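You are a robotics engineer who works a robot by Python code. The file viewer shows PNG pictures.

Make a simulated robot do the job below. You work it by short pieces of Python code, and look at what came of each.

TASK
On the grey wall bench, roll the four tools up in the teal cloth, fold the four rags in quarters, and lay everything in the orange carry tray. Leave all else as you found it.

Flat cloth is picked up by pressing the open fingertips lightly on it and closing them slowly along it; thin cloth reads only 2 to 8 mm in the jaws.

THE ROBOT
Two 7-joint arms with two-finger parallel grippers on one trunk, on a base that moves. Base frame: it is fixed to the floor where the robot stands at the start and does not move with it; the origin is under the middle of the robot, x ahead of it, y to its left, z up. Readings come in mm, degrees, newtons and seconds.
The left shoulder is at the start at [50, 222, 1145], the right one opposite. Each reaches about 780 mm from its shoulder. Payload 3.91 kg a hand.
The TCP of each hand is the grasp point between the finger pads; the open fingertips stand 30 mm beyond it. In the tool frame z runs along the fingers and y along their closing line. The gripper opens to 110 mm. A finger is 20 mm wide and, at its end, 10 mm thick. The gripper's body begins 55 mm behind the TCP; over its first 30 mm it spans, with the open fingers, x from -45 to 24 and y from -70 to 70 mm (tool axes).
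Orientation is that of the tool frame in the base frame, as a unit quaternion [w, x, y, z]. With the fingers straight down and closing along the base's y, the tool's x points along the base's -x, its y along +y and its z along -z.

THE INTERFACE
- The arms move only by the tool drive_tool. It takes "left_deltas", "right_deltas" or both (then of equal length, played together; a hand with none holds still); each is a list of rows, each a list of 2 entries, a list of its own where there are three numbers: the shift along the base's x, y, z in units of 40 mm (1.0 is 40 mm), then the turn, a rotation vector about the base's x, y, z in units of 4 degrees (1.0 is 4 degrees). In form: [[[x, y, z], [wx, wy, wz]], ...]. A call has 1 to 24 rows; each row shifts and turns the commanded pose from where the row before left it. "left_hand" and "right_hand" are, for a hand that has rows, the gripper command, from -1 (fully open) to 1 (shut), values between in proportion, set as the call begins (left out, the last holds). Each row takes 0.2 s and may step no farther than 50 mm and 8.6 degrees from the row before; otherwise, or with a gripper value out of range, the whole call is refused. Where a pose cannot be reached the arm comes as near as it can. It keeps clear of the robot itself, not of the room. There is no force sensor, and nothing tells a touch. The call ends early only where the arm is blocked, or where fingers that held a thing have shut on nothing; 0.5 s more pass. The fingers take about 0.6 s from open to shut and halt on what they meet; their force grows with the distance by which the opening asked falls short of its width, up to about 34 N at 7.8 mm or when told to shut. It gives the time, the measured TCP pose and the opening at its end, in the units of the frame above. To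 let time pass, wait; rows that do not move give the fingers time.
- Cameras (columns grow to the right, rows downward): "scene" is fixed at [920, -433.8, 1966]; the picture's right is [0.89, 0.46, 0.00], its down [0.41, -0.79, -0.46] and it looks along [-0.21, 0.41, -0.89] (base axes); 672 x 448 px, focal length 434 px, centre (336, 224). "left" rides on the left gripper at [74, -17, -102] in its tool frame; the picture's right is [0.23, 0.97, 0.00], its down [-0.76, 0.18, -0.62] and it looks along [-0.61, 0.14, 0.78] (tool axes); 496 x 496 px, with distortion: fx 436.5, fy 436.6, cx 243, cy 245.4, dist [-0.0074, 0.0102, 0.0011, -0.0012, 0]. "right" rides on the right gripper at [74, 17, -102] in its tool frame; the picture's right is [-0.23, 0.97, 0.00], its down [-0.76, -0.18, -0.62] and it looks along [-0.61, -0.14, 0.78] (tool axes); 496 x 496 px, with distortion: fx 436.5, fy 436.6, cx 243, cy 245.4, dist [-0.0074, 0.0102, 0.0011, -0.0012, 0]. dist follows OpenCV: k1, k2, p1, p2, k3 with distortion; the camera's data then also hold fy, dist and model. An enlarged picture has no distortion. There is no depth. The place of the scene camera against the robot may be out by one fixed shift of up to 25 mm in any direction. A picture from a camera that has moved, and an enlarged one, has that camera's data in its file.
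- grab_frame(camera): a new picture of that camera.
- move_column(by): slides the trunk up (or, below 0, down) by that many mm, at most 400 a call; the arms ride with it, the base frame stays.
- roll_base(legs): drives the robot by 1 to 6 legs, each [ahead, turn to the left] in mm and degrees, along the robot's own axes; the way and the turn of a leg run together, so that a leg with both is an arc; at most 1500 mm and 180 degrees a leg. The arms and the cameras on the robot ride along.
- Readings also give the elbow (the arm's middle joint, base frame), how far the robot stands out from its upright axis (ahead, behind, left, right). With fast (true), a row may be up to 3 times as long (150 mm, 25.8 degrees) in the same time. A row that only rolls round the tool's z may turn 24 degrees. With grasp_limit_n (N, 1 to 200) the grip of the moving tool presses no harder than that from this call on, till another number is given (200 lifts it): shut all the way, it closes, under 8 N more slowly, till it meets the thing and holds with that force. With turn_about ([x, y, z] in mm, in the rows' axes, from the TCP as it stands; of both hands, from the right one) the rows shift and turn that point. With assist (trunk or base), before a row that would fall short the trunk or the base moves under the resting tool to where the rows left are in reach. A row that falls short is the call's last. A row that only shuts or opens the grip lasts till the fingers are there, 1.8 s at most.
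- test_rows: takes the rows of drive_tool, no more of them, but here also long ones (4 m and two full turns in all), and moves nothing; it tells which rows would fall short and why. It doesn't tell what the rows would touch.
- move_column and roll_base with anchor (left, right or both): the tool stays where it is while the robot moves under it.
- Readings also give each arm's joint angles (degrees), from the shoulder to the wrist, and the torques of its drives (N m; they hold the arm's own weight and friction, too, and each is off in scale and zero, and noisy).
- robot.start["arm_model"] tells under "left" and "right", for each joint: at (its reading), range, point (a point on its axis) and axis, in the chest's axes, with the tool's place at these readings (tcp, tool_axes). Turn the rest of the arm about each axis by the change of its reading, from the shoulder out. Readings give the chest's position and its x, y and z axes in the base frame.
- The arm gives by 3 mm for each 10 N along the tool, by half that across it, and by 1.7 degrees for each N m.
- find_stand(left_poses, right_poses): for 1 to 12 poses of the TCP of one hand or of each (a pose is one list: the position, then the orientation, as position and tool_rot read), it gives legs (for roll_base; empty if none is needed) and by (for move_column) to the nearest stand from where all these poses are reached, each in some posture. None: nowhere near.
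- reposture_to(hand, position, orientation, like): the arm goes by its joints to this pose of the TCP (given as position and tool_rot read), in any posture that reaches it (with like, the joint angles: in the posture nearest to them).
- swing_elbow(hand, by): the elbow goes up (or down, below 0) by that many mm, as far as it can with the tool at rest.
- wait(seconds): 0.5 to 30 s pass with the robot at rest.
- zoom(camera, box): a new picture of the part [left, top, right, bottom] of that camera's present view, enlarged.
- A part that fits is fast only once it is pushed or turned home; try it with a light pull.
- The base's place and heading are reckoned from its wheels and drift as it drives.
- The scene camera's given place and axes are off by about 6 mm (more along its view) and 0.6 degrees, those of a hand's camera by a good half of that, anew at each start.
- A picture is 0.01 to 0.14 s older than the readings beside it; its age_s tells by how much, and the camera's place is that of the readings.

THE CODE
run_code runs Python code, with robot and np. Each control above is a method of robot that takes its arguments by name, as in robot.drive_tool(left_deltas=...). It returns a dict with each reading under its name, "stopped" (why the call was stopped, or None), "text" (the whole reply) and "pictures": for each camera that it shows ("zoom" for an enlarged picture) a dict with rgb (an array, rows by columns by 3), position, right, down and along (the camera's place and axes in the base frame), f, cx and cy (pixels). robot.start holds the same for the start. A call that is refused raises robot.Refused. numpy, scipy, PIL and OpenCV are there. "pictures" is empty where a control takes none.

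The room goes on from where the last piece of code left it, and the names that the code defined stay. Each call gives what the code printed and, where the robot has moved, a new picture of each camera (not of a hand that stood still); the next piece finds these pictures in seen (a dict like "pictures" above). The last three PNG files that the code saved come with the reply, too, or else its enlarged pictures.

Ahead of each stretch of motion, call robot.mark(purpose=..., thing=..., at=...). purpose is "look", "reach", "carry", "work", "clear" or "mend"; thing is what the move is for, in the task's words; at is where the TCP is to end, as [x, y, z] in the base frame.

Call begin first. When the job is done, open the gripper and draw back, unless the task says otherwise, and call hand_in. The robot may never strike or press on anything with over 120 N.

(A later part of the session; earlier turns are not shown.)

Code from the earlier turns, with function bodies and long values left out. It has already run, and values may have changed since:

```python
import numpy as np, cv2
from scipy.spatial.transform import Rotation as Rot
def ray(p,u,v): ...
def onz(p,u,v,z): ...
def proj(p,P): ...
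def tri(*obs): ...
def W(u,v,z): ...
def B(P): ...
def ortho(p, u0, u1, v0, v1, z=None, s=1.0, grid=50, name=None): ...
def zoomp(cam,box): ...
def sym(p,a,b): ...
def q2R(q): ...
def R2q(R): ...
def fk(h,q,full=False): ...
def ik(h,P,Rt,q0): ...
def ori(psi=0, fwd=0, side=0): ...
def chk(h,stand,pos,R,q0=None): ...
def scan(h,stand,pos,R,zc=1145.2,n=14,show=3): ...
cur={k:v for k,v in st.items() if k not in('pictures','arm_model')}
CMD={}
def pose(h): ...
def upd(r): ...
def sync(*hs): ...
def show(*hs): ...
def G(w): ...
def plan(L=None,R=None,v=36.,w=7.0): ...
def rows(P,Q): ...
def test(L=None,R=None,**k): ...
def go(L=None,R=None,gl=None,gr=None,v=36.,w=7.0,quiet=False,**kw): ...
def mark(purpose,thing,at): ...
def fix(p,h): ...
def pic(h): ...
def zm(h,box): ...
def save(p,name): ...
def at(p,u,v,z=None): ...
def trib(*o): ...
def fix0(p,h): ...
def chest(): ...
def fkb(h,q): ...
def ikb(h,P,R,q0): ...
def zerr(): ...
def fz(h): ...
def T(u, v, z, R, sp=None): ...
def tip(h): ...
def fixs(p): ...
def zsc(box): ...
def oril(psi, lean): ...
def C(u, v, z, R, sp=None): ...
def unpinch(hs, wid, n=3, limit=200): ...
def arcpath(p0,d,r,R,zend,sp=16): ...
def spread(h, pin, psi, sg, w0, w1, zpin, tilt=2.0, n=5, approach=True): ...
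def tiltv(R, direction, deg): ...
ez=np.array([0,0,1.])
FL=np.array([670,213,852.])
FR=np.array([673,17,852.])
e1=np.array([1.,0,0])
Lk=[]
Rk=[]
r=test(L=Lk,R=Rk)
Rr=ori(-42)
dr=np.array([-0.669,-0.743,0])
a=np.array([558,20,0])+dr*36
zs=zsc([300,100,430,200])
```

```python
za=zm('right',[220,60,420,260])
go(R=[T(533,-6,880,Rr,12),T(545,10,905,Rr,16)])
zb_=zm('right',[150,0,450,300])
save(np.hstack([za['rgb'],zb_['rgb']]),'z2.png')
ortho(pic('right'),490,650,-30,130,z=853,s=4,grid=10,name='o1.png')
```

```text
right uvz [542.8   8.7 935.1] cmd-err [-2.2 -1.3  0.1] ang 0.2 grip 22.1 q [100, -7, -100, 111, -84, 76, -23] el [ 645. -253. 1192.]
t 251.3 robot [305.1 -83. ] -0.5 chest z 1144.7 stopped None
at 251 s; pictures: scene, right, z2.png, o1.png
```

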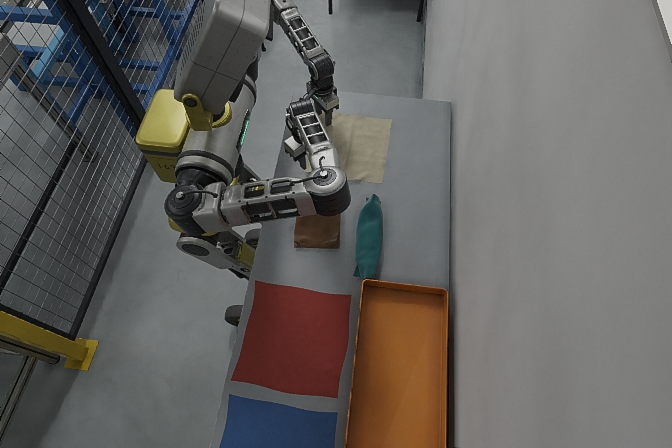

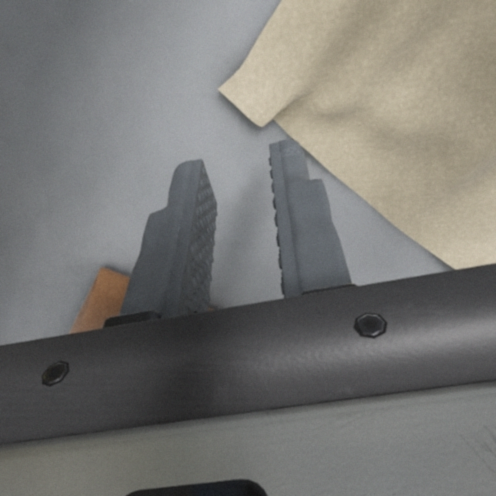

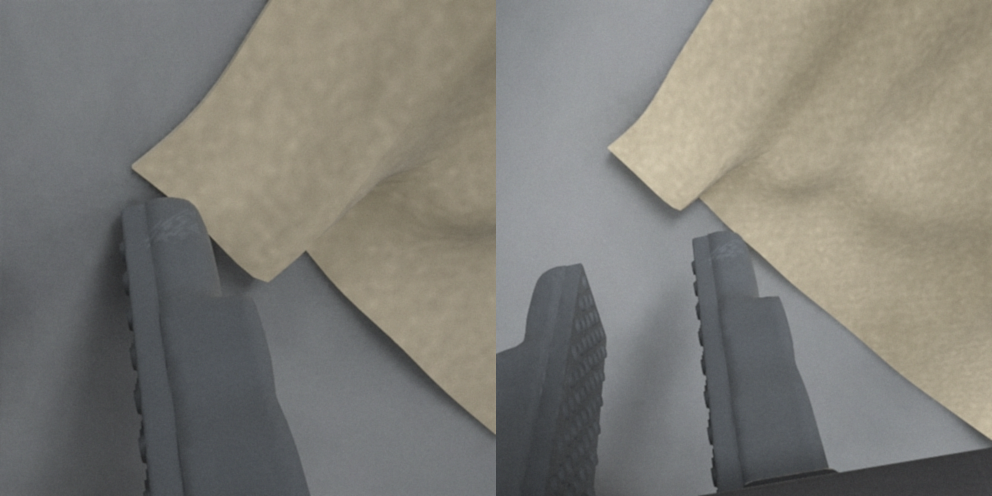

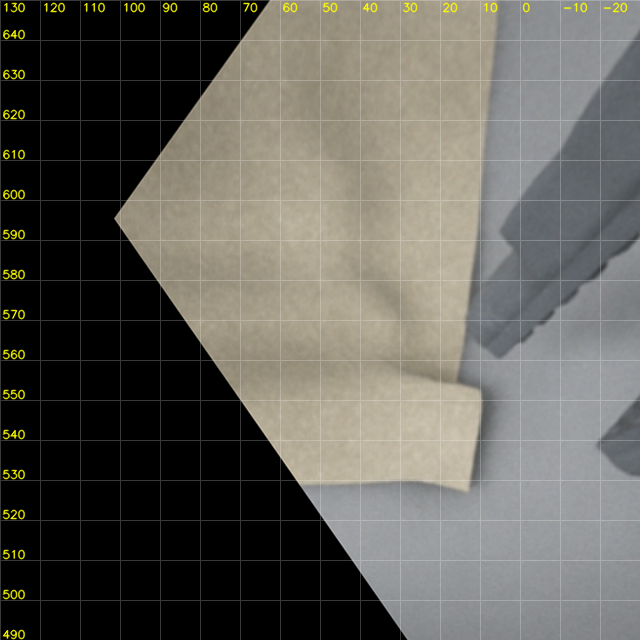

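```python
Rf=ori(-92.7)
mark('reach','beige rag',(754,222,881))
Lk=[T(562,229,875,ori(38),12),T(670,226,905,ori(-35)),T(754,222,876,Rf,24)]
Rk=[T(560,12,905,ori(-45)),T(670,25,905,ori(-70)),T(746,44,876,Rf,24)]
r=test(L=Lk,R=Rk,w=8.2)
if 'every row' in r['text']: go(L=Lk,R=Rk,gl=None,gr=36,w=8.2)
pl=pic('left');pr=pic('right')
save(np.hstack([ortho(pl,700,810,150,290,z=851.5,s=4,grid=10),ortho(pr,700,810,-30,110,z=851.5,s=4,grid=10)]),'o1.png')
zs=zsc([300,100,430,200]);ortho(zs,500,820,-50,290,z=852,s=2,name='o2.png')
```

```text
19 rows: every row is in reach
left uvz [751.6 223.5 904.2] cmd-err [-2.4  1.5 -1.8] ang 0.6 grip 44.9 q [89, 61, -98, 100, 88, -82, -54] el [ 521.  389. 1138.]
right uvz [743.4  43.5 905.9] cmd-err [-2.6 -0.5 -0.1] ang 0.4 grip 36.0 q [93, -13, -105, 61, -80, 78, -15] el [ 642. -220. 1155.]
t 255.6 robot [305.1 -83. ] -0.5 chest z 1144.2 stopped None
at 256 s; pictures: scene, right, left, o1.png, o2.png
```

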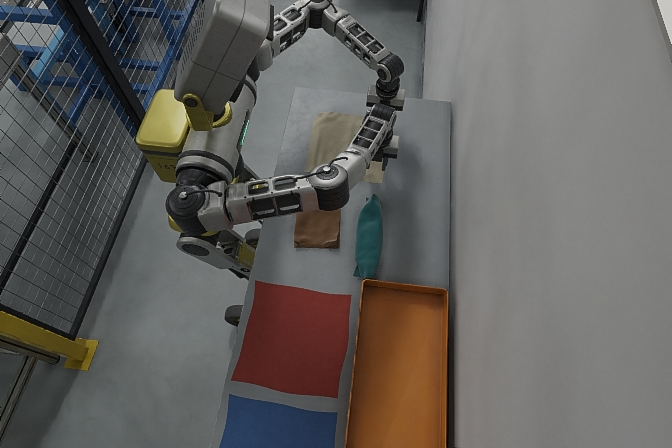

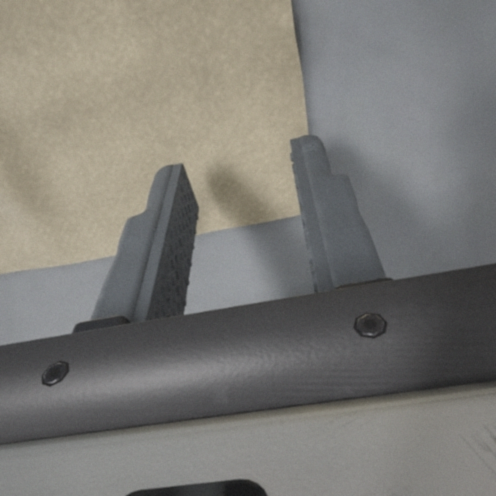

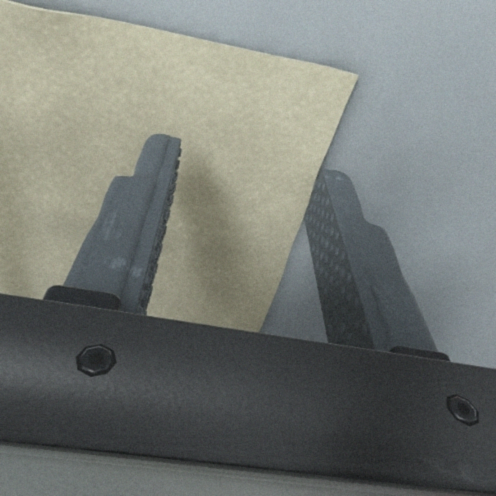

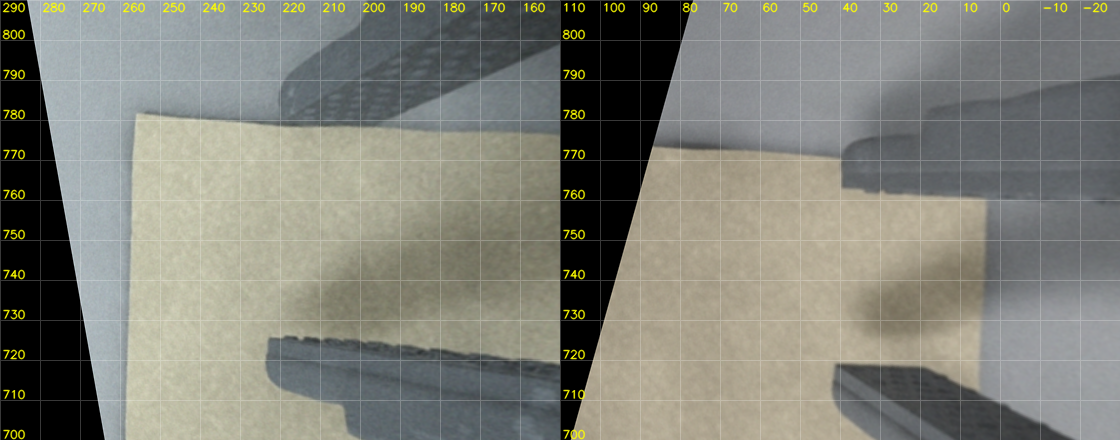

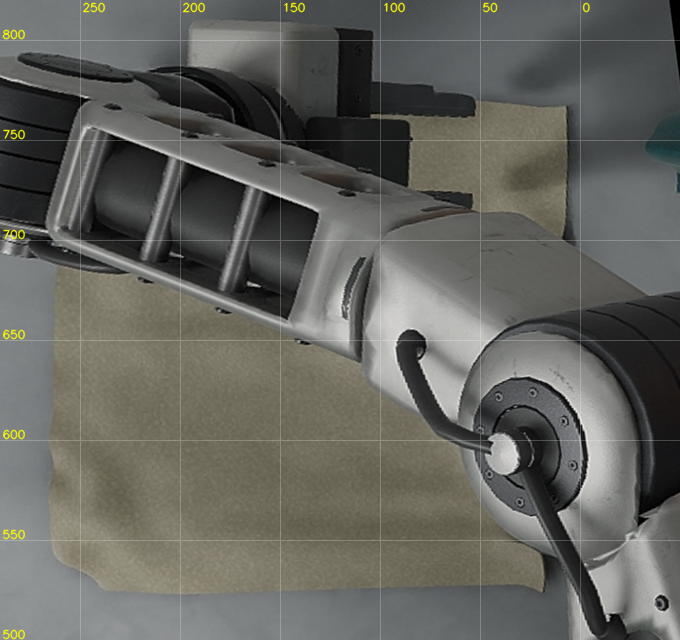

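```python
sync()
def pinch(keys,w,zc,inward,limit=7,close_rows=9):
    # keys: {hand:(u,v,R)}; inward: {hand: unit vector}; the inner finger stands while the jaws close
    kk=lambda f:{('L' if h=='left' else 'R'):f(h) for h in keys}
    gg=lambda x:{('gl' if h=='left' else 'gr'):x for h in keys}
    go(**kk(lambda h:[T(keys[h][0],keys[h][1],zc[h]+8,keys[h][2],9),T(keys[h][0],keys[h][1],zc[h],keys[h][2],4)]),**gg(w),grasp_limit_n=200,quiet=True)
    print('press',zerr(),{h:tip(h) for h in keys})
    s=(w-3)/2
    go(**kk(lambda h:[(CMD[h][0]+s*np.array(inward[h]),keys[h][2],s/close_rows+1e-3)]),**gg(0),grasp_limit_n=limit,quiet=True)
    if any(cur[h+'_grip_width']>9 for h in keys): go(**kk(lambda h:[(None,None)]),**gg(0),quiet=True)
    print('grip',{h:cur[h+'_grip_width'] for h in keys},{h:tip(h) for h in keys})
e1=np.array([0.999,-0.047,0])
mark('work','beige rag',(740,222,880))
pinch({'left':(756,222,Rf),'right':(747.5,44,Rf)},36,{'left':850.2,'right':849.9},{'left':-e1,'right':-e1})
save(np.hstack([zm('left',[150,0,400,250])['rgb'],zm('right',[110,20,360,270])['rgb']]),'z2.png')
```

```text
press {'left': np.float64(1.6), 'right': np.float64(1.2)} {'left': array([756.1, 222.5, 851.8]), 'right': array([747.7,  43.9, 851.1])}
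grip {'left': 2.6, 'right': 2.6} {'left': array([739.9, 223.8, 851.8]), 'right': array([731. ,  45.5, 851.1])}
at 259 s; pictures: scene, right, left, z2.png
```

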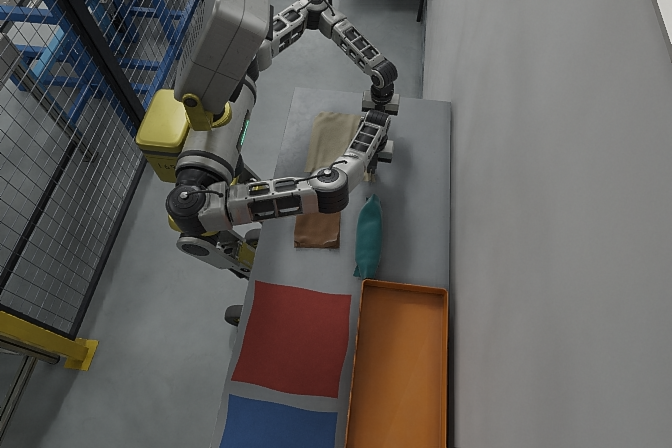

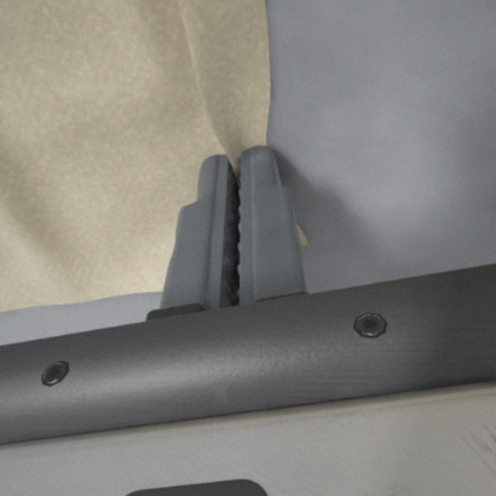

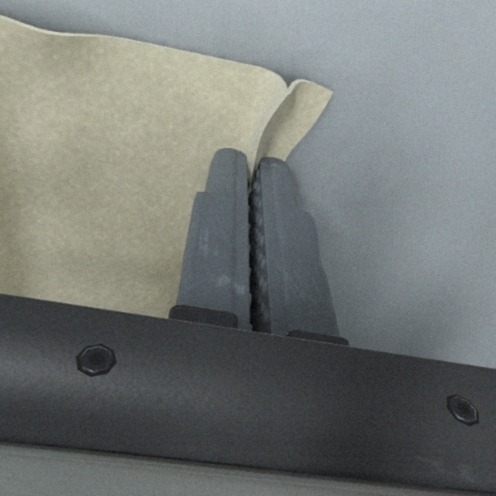

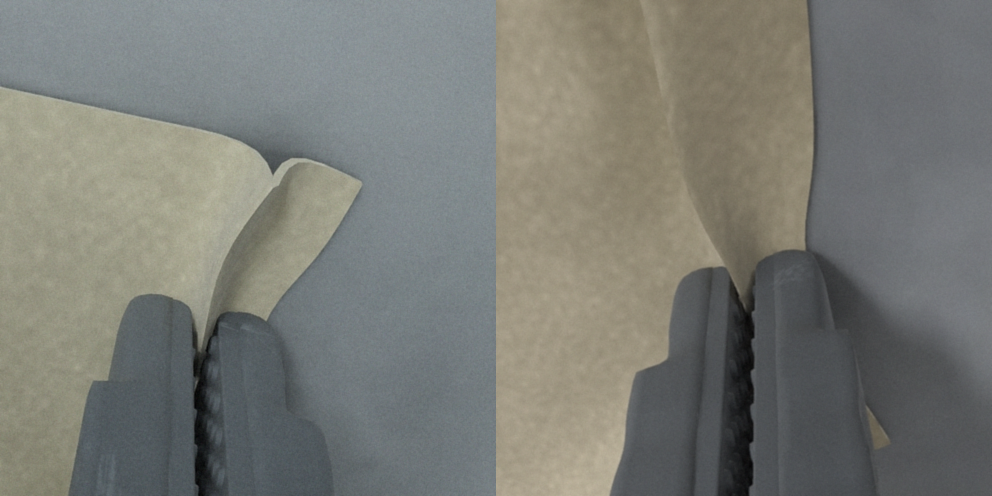

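```python
def foldkeys(h,end,R,zend=860,sp=17):
    p0=tip(h).astype(float);end=np.array(end,float);dv=end-p0[:2];r=np.linalg.norm(dv)/2+2;d=dv/np.linalg.norm(dv)
    ks=[T(*(p0[:2]+d*a*r),852+b*r,R,sp) for a,b in[(0.14,0.42),(0.55,0.82),(1.05,0.93),(1.53,0.72),(1.83,0.36)]]
    return ks+[T(end[0],end[1],zend,R,9)]
Lk=foldkeys('left',(567,231),Rf);Rk=foldkeys('right',(569,53),Rf)
mark('work','beige rag',Lk[-1][0])
r=test(L=Lk,R=Rk)
if 'every row' in r['text']: go(L=Lk,R=Rk,gl=0,gr=0,grasp_limit_n=12)
zs=zsc([290,100,420,200]);ortho(zs,480,760,-50,300,z=854,s=2,name='o2.png')
pl=pic('left');pr=pic('right')
save(np.hstack([ortho(pl,490,680,140,300,z=854,s=3),ortho(pr,490,680,-30,130,z=854,s=3)]),'o1.png')
```

```text
17 rows: every row is in reach
left uvz [566.2 231.8 890.5] cmd-err [-0.8  0.8  0.5] ang 0.3 grip 2.4 q [84, 91, -101, 140, 77, -79, -42] el [ 373.  437. 1139.]
right uvz [568.6  54.  889.8] cmd-err [-0.4  1.  -0.2] ang 0.3 grip 2.4 q [97, -15, -107, 96, -85, 71, 21] el [ 637. -212. 1171.]
t 263.2 robot [305.1 -83. ] -0.5 chest z 1144.5 stopped None
at 263 s; pictures: scene, right, left, o2.png, o1.png
```

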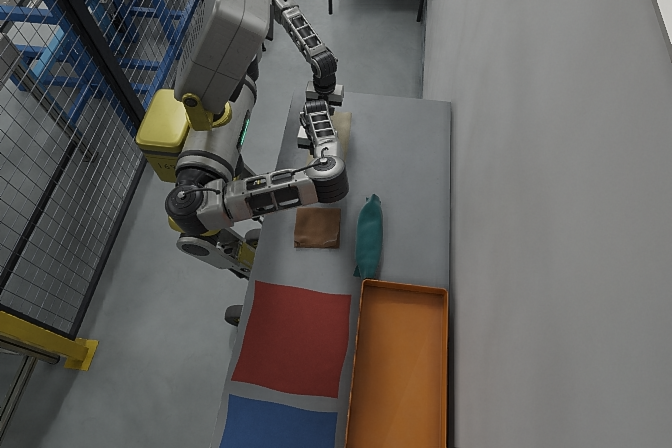

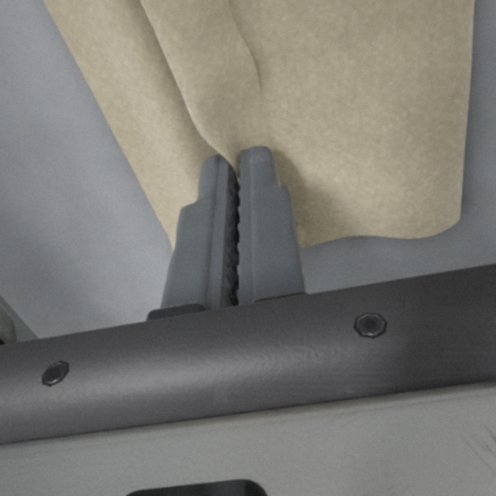

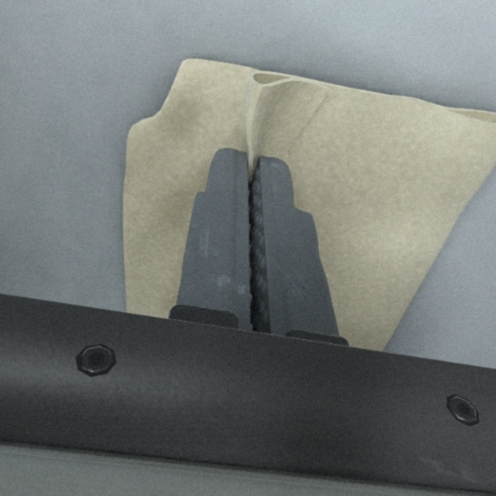

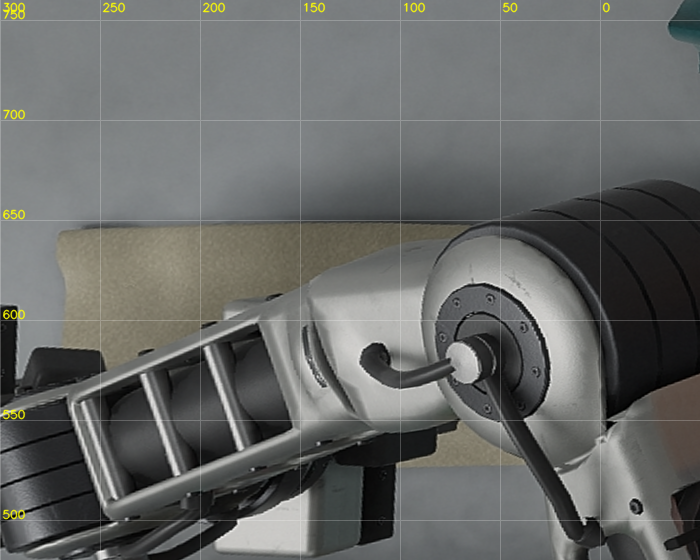

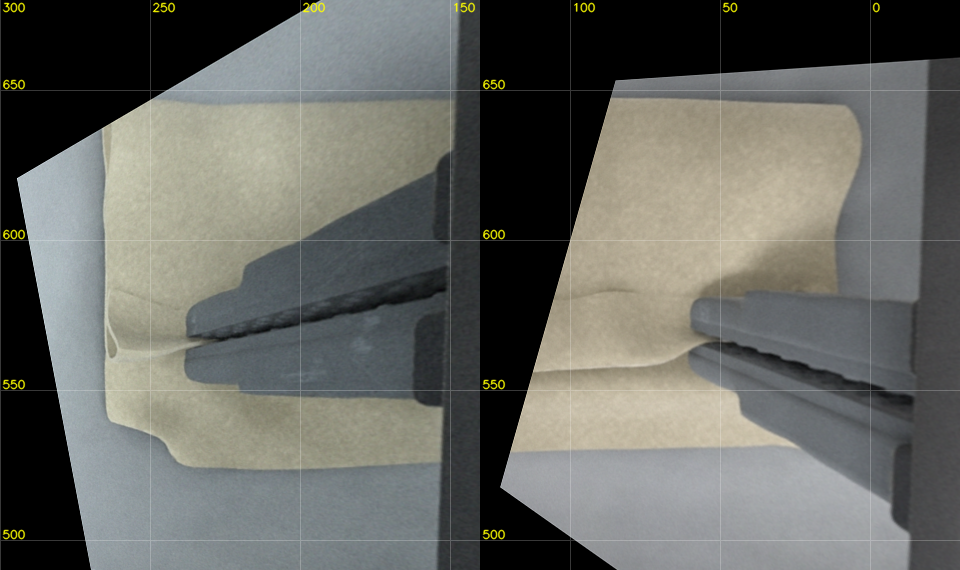

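```python
def spread2(spec,w0,w1,zpin,tilt=1.6,n=4,zup=20):
    # spec: {hand:(pin(u,v),psi,sg)}
    D={}
    for h,(pin,psi,sg) in spec.items():
        R0=ori(psi);ax=np.cross(sg*R0[:,1],[0,0,1.]);R=Rot.from_rotvec(np.radians(tilt)*ax).as_matrix()@R0
        y=sg*R[:,1];D[h]=(np.array([pin[0],pin[1],zpin[h]+5*y[2]]),y,R)
    kk=lambda f:{('L' if h=='left' else 'R'):f(h) for h in spec}
    gg=lambda x:{('gl' if h=='left' else 'gr'):x for h in spec}
    def appr(h):
        P,y,R=D[h];c=P+y*w0/2;t=CMD[h][0]+30*CMD[h][1][:,2]
        return [T(t[0],t[1],max(t[2],c[2]+zup),CMD[h][1],9),T(c[0],c[1],c[2]+zup,R,20),T(c[0],c[1],c[2]+6,R,10),T(*c,R,4)]
    go(**kk(appr),**gg(w0),grasp_limit_n=200,quiet=True);print('press',zerr())
    for i in range(1,n+1):
        w=w0+(w1-w0)*i/n
        go(**kk(lambda h:[T(*(D[h][0]+D[h][1]*w/2),D[h][2],20)]),**gg(w),quiet=True)
    print('end',zerr())
mark('work','beige rag',(566,228,883))
go(L=[(None,None)],R=[(None,None)],gl=16,gr=16,grasp_limit_n=200,quiet=True)
spread2({'left':((616,226),-91,-1),'right':((616,54),-91,-1)},14,98,{'left':851.3,'right':851.0},zup=24)
zs=zsc([290,100,420,200]);ortho(zs,480,760,-50,300,z=854,s=2,name='o2.png')
pl=pic('left');pr=pic('right')
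save(np.hstack([ortho(pl,490,680,140,300,z=854,s=3),ortho(pr,490,680,-30,130,z=854,s=3)]),'o1.png')
```

```text
press {'left': np.float64(1.1), 'right': np.float64(1.7)}
end {'left': np.float64(0.9), 'right': np.float64(0.5)}
at 269 s; pictures: scene, right, left, o2.png, o1.png
```

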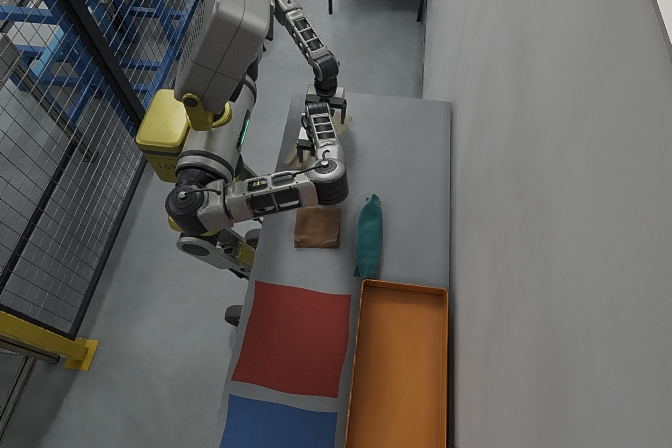

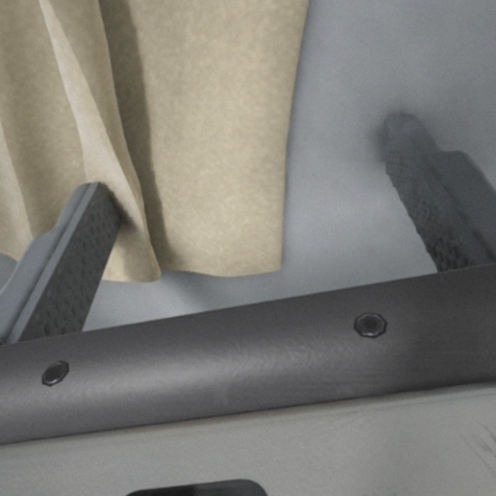

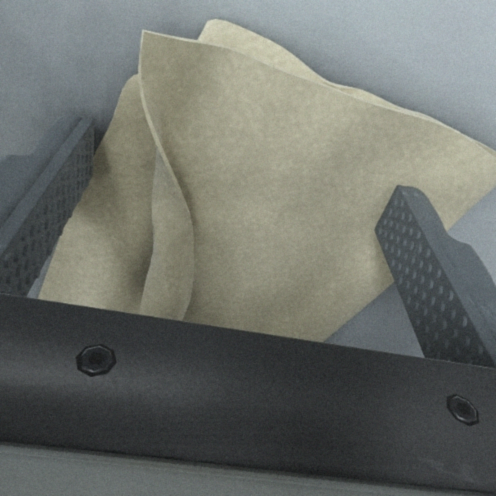

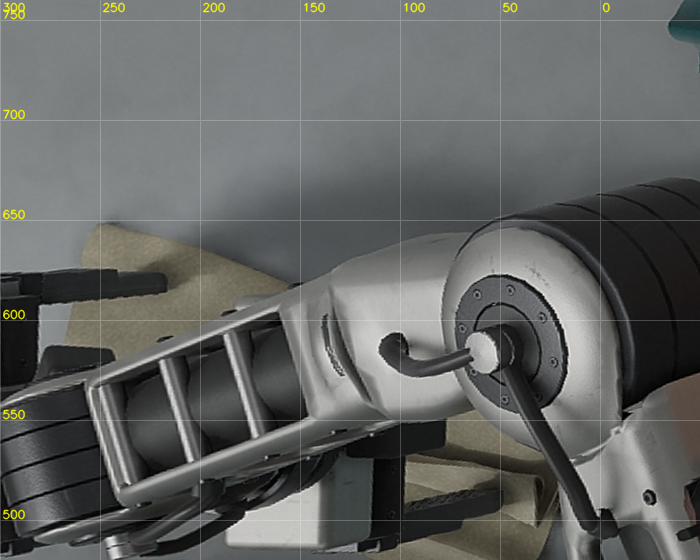

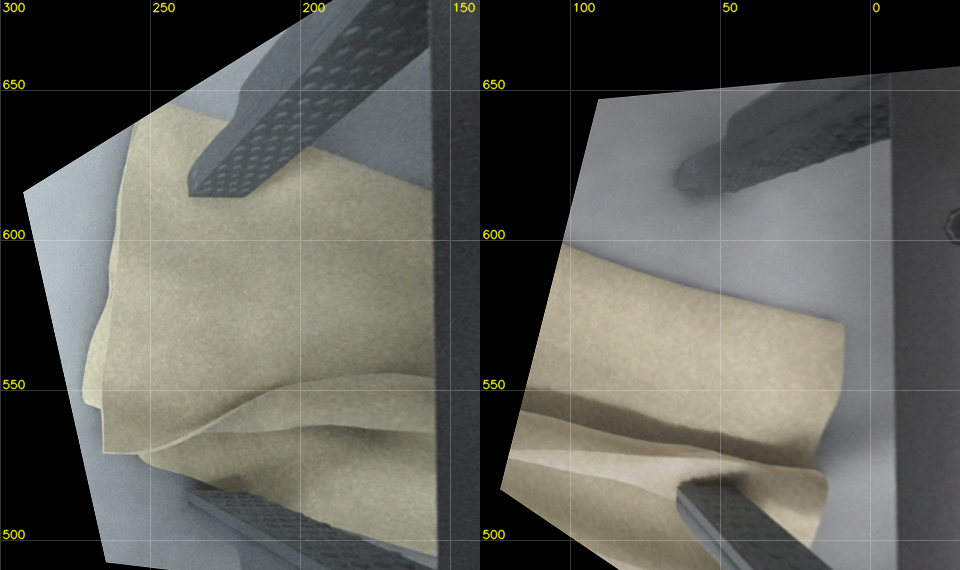

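```python
mark('mend','beige rag',(600,-170,990))
t=tip('right')
go(R=[T(t[0],t[1],890,CMD['right'][1],14),T(590,-60,940,ori(-80)),T(610,-250,950,ori(-70))],gr=None)
zs=zsc([270,100,400,200]);ortho(zs,420,700,-50,300,z=854,s=2.4,name='o2.png');save(zs,'z1.png')
```

```text
right uvz [ 609.9 -249.7  980.1] cmd-err [-0.1  0.3  0.1] ang 0.3 grip 98.2 q [109, 52, -104, 135, -81, 82, -30] el [ 544. -529. 1205.]
t 272.2 robot [305.1 -83. ] -0.5 chest z 1144.2 stopped None
at 272 s; pictures: scene, right, o2.png, z1.png
```

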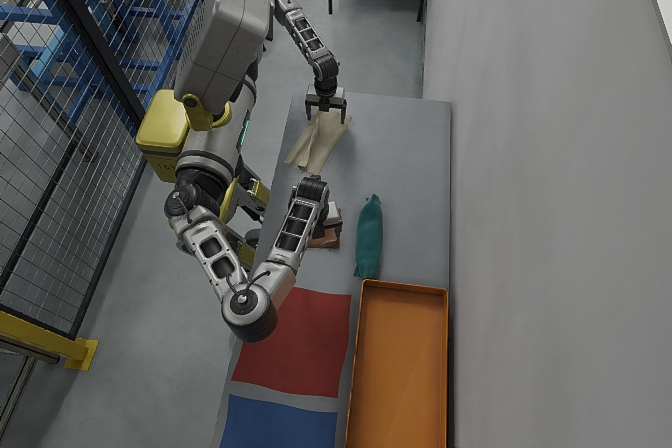

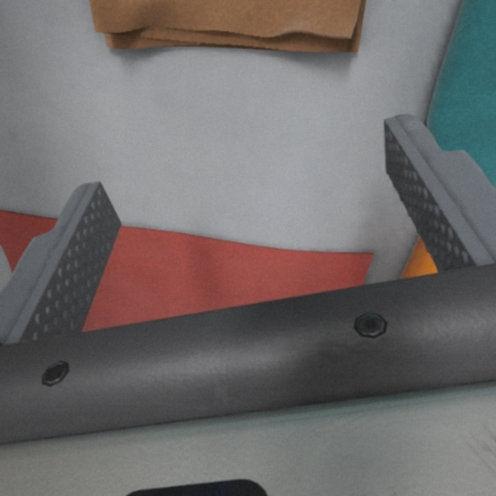

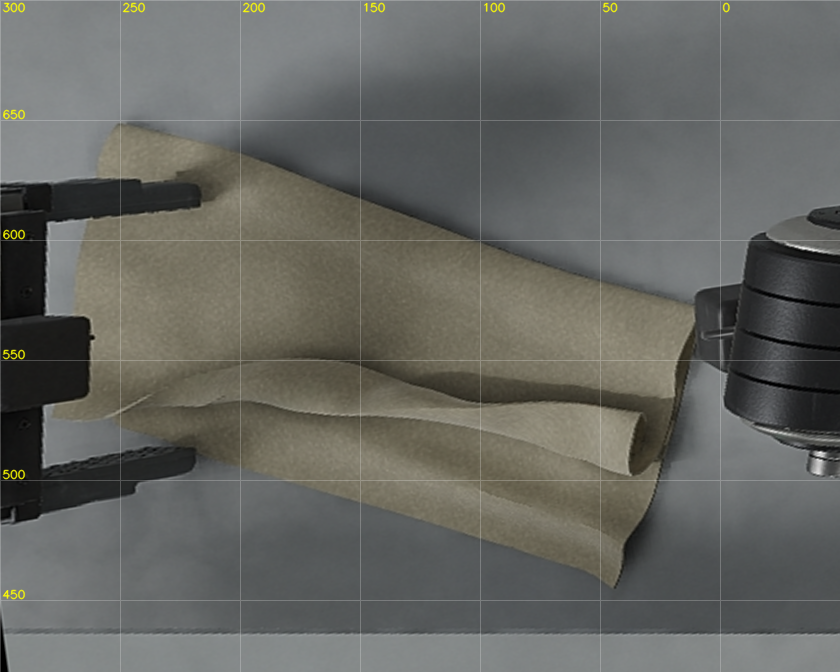

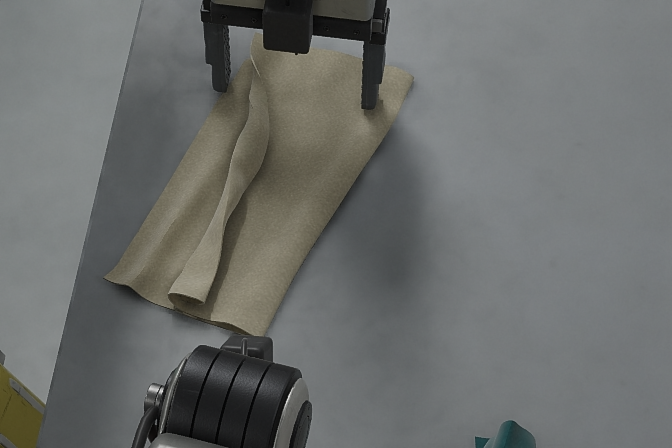

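```python
t=tip('left')
go(L=[T(t[0],t[1],885,CMD['left'][1],14),T(590,275,925,ori(-100),20)],quiet=True)
r=upd(robot.roll_base(legs=[[-100,0]],anchor='both'));sync()
mark('mend','beige rag',(560,68,883))
go(R=[T(575,-60,935,ori(-95)),T(560,68,905,ori(-107),26)],gr=12)
pr=pic('right');ortho(pr,440,640,-30,170,z=858,s=3.5,grid=10,name='o1.png');show()
```

```text
right uvz [559.6  68.3 934.6] cmd-err [-0.4  0.3 -0.4] ang 0.4 grip 11.5 q [98, -15, -102, 77, -79, 78, 16] el [ 537. -214. 1179.]
t 279.2 robot [207.9 -79.4] -0.3 chest z 1143.0 stopped None
left uvz [590.8 274.9 955.4] cmd-err [-0.4 -0.1  0.3] ang 0.0 grip 98.4 q [96, 78, -96, 113, 91, -89, -64] el [ 344.  425. 1149.]
right uvz [559.6  68.3 934.6] cmd-err [-0.4  0.3 -0.4] ang 0.4 grip 11.5 q [98, -15, -102, 77, -79, 78, 16] el [ 537. -214. 1179.]
t 279.2 robot [207.9 -79.4] -0.3 chest z 1143.0 stopped None
at 279 s; pictures: scene, right, left, o1.png
```

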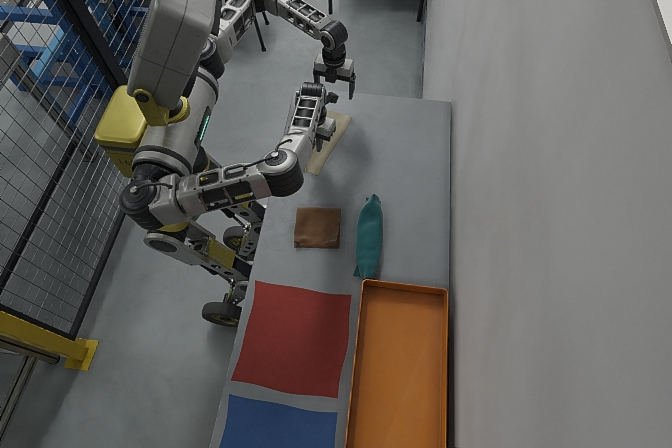

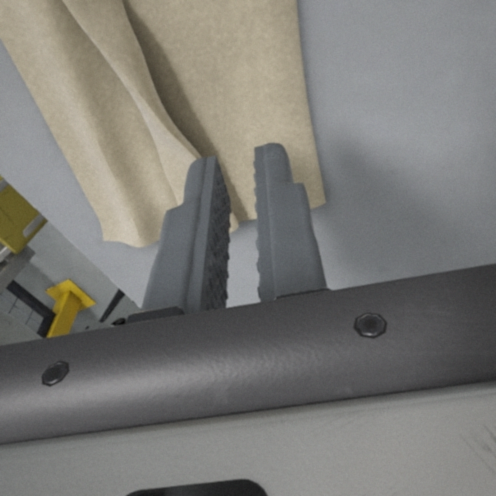

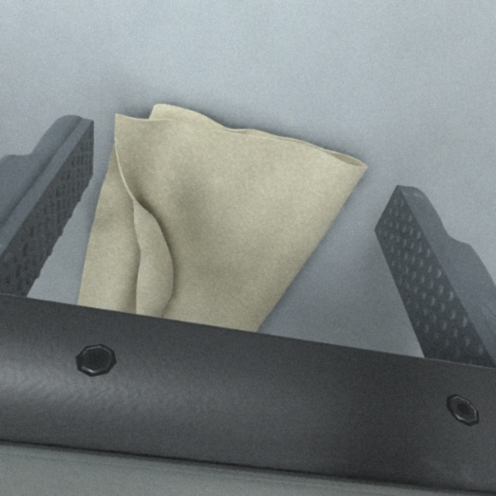

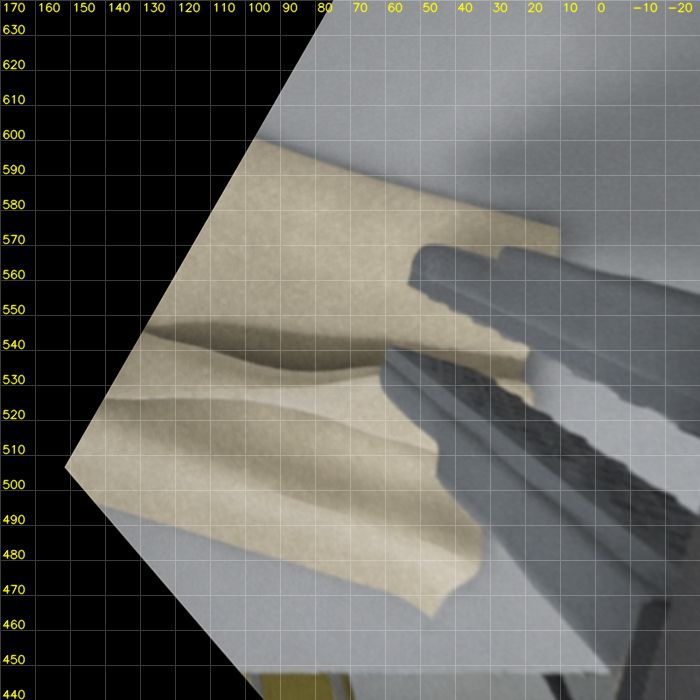

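```python
show()
p=pic('right'); save(p,'r.png')
s=robot.grab_frame(camera='scene')['pictures']['scene']; save(s,'s.png')
```

```text
left uvz [590.8 274.9 955.4] cmd-err [-0.4 -0.1  0.3] ang 0.0 grip 98.4 q [96, 78, -96, 113, 91, -89, -64] el [ 344.  425. 1149.]
right uvz [559.6  68.3 934.6] cmd-err [-0.4  0.3 -0.4] ang 0.4 grip 11.5 q [98, -15, -102, 77, -79, 78, 16] el [ 537. -214. 1179.]
t 279.2 robot [207.9 -79.4] -0.3 chest z 1143.0 stopped None
at 279 s; pictures: r.png, s.png
```

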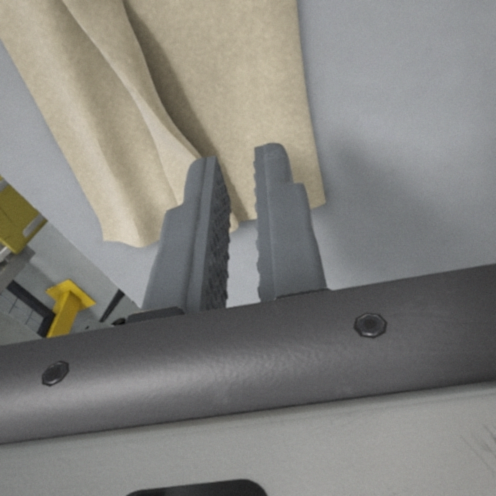

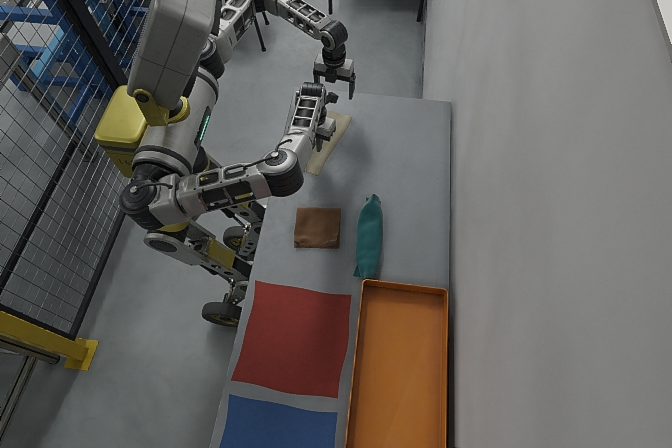

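```python
p=pic('right'); ortho(p,430,680,-20,280,z=852,s=2.5,name='a.png')
q=pic('left'); save(q,'b.png'); ortho(q,430,680,-20,300,z=852,s=2.5,name='c.png')
```

```text
at 279 s; pictures: a.png, b.png, c.png
```

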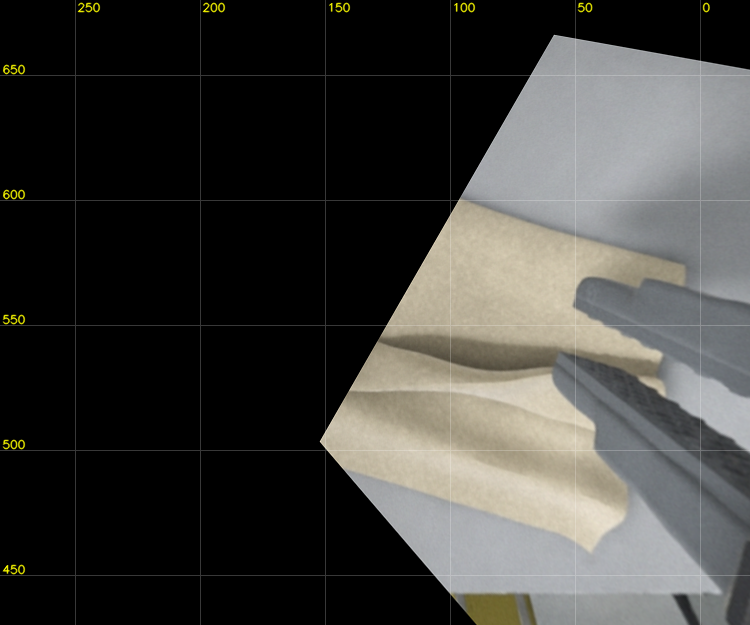

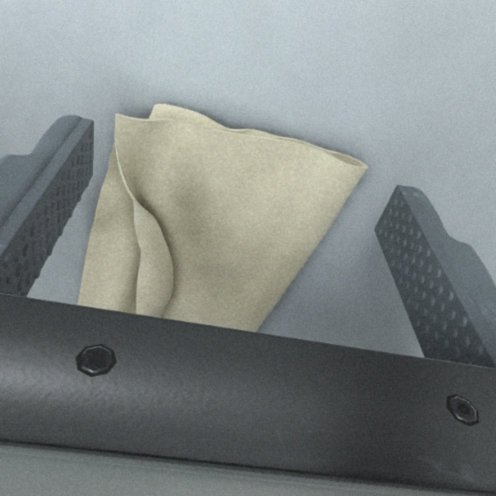

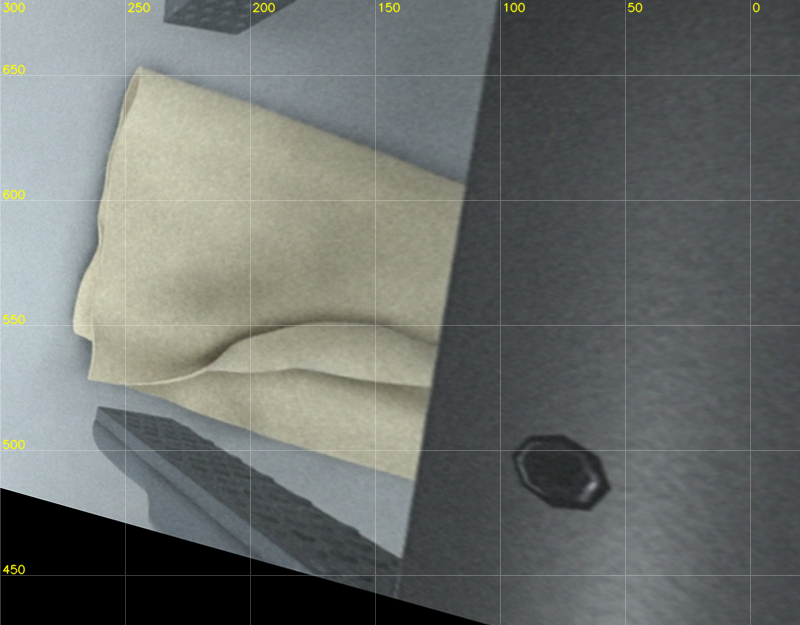

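```python
sync('right')
mark('mend','beige rag',(520,80,882))
R0=ori(-107)
go(R=[T(568,64,880,R0,14)],gr=12,quiet=True)
Rs=spread('right',(574,62),-107,-1,12,106,851.0,tilt=2,n=5)
p=pic('right'); ortho(p,430,680,-20,280,z=852,s=2.5,name='a.png')
q=pic('left'); ortho(q,430,680,-20,300,z=852,s=2.5,name='c.png')
```

```text
press {'left': np.float64(0.3), 'right': np.float64(0.6)}
end {'left': np.float64(0.3), 'right': np.float64(0.1)}
at 286 s; pictures: scene, right, a.png, c.png
```

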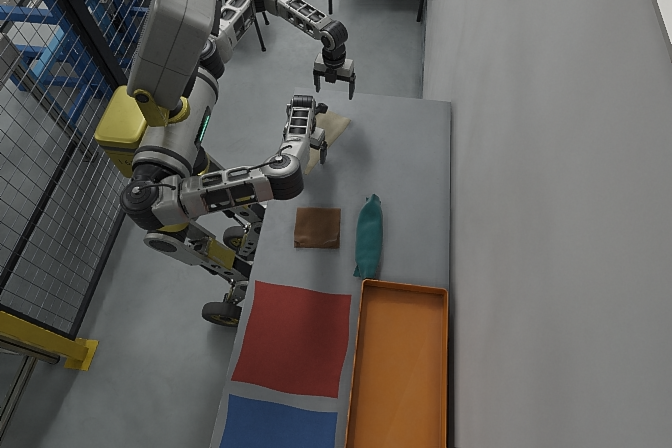

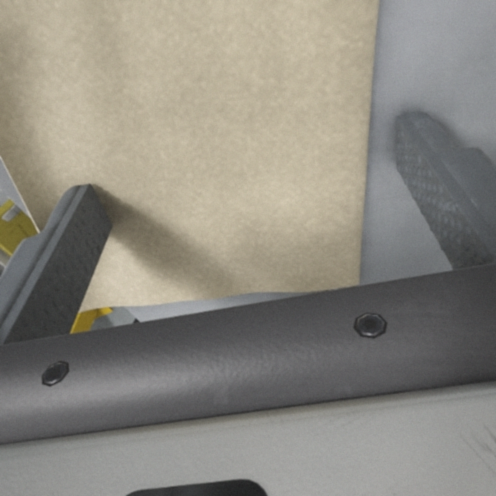

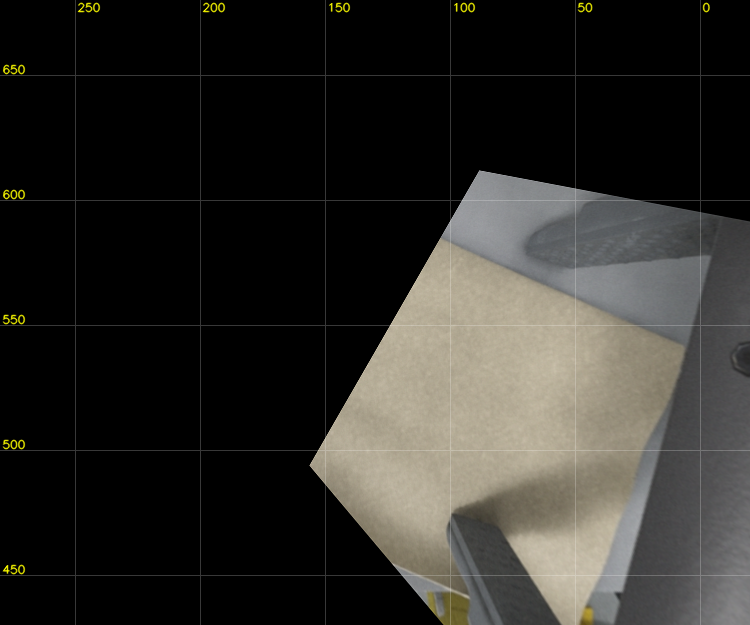

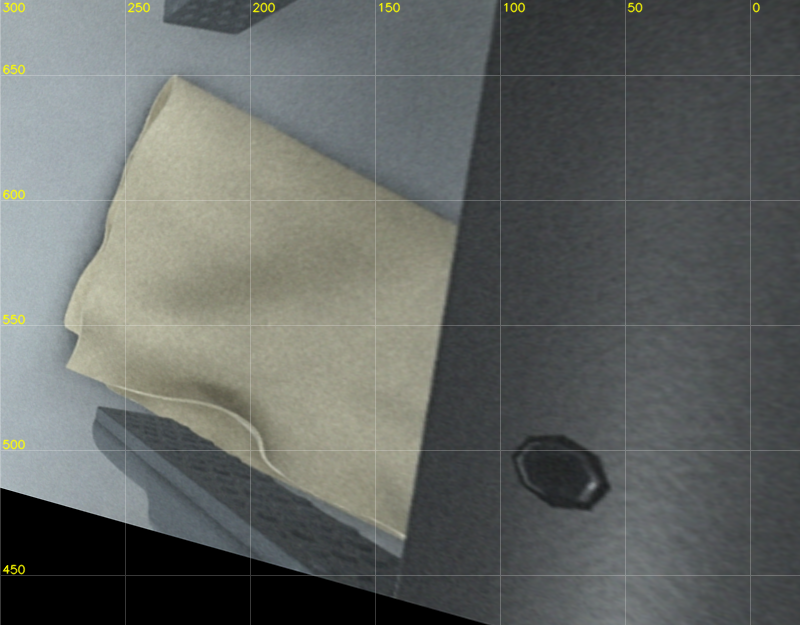

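```python
sync('left')
t=tip('right');Rr=CMD['right'][1]
mark('clear','beige rag',(560,-230,1030))
go(R=[T(t[0],t[1],900,Rr,16),T(540,-40,975,ori(-100),36)],quiet=True)
mark('reach','beige rag',(500,60,975))
RL=ori(-26)
go(R=[T(550,-140,1000,ori(-95)),T(560,-230,1000,ori(-90))],L=[T(550,180,965,ori(-63)),T(500,60,945,RL)],gl=38,gr=38)
q=pic('left'); ortho(q,400,700,-40,300,z=852,s=2.5,name='c.png')
s=zsc([280,90,380,190]); ortho(s,400,700,-40,300,z=852,s=2.5,name='a.png')
```

```text
left uvz [499.2  60.4 975. ] cmd-err [-0.8  0.4  0. ] ang 0.4 grip 38.4 q [98, 48, -93, 137, 96, -88, 62] el [ 472.  346. 1173.]
right uvz [ 560.6 -230.5 1030.5] cmd-err [ 0.6 -0.5  0.5] ang 0.5 grip 37.4 q [109, 45, -96, 121, -74, 90, -15] el [ 465. -505. 1214.]
t 290.1 robot [207.9 -79.4] -0.3 chest z 1142.5 stopped None
at 290 s; pictures: scene, right, left, c.png, a.png
```

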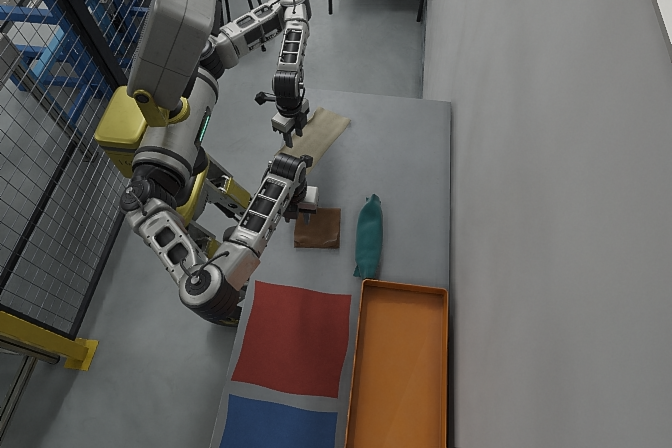

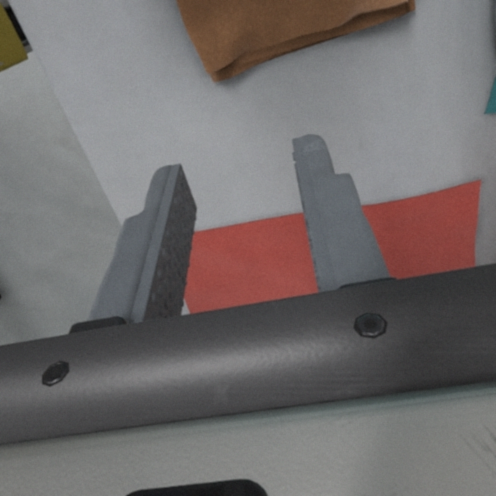

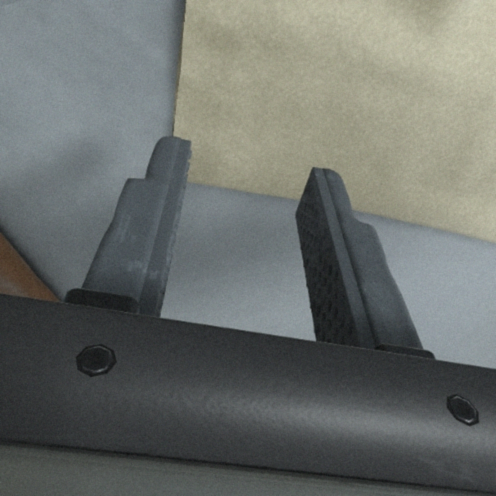

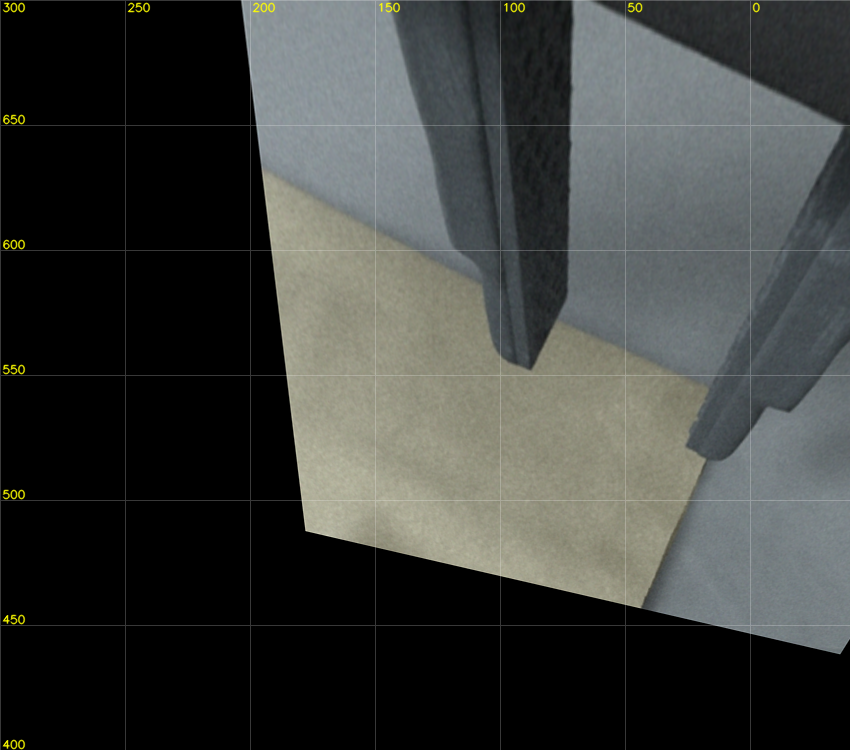

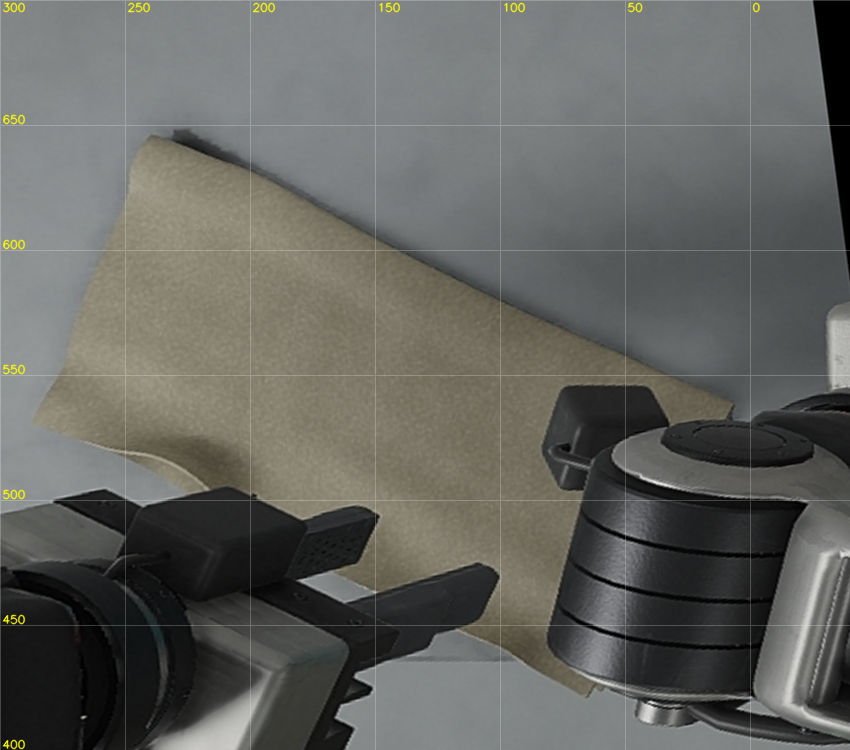

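```python
sync('left')
RL=ori(-26)
mark('reach','beige rag',(537,144,881))
go(L=[T(530,130,900,RL,30),T(537,144,872,RL,18)],gl=38,quiet=True)
def cpinch(keys,w,zc,limit=7):
    kk=lambda f:{('L' if h=='left' else 'R'):f(h) for h in keys}
    gg=lambda x:{('gl' if h=='left' else 'gr'):x for h in keys}
    go(**kk(lambda h:[T(keys[h][0],keys[h][1],zc[h]+8,keys[h][2],9),T(keys[h][0],keys[h][1],zc[h],keys[h][2],4)]),**gg(w),grasp_limit_n=200,quiet=True)
    print('press',zerr(),{h:tip(h) for h in keys})
    go(**kk(lambda h:[(None,None)]),**gg(0),grasp_limit_n=limit,quiet=True)
    if any(cur[h+'_grip_width']>9 for h in keys): go(**kk(lambda h:[(None,None)]),**gg(0),quiet=True)
    print('grip',{h:cur[h+'_grip_width'] for h in keys},{h:tip(h) for h in keys})
cpinch({'left':(537,144,RL)},38,{'left':850.8})
s=zsc([280,90,380,190]); save(s,'a.png')
```

```text
press {'left': np.float64(1.5), 'right': np.float64(0.7)} {'left': array([538. , 143.9, 852.3])}
grip {'left': 2.6} {'left': array([538.1, 143.3, 852.4])}
at 296 s; pictures: scene, left, a.png
```

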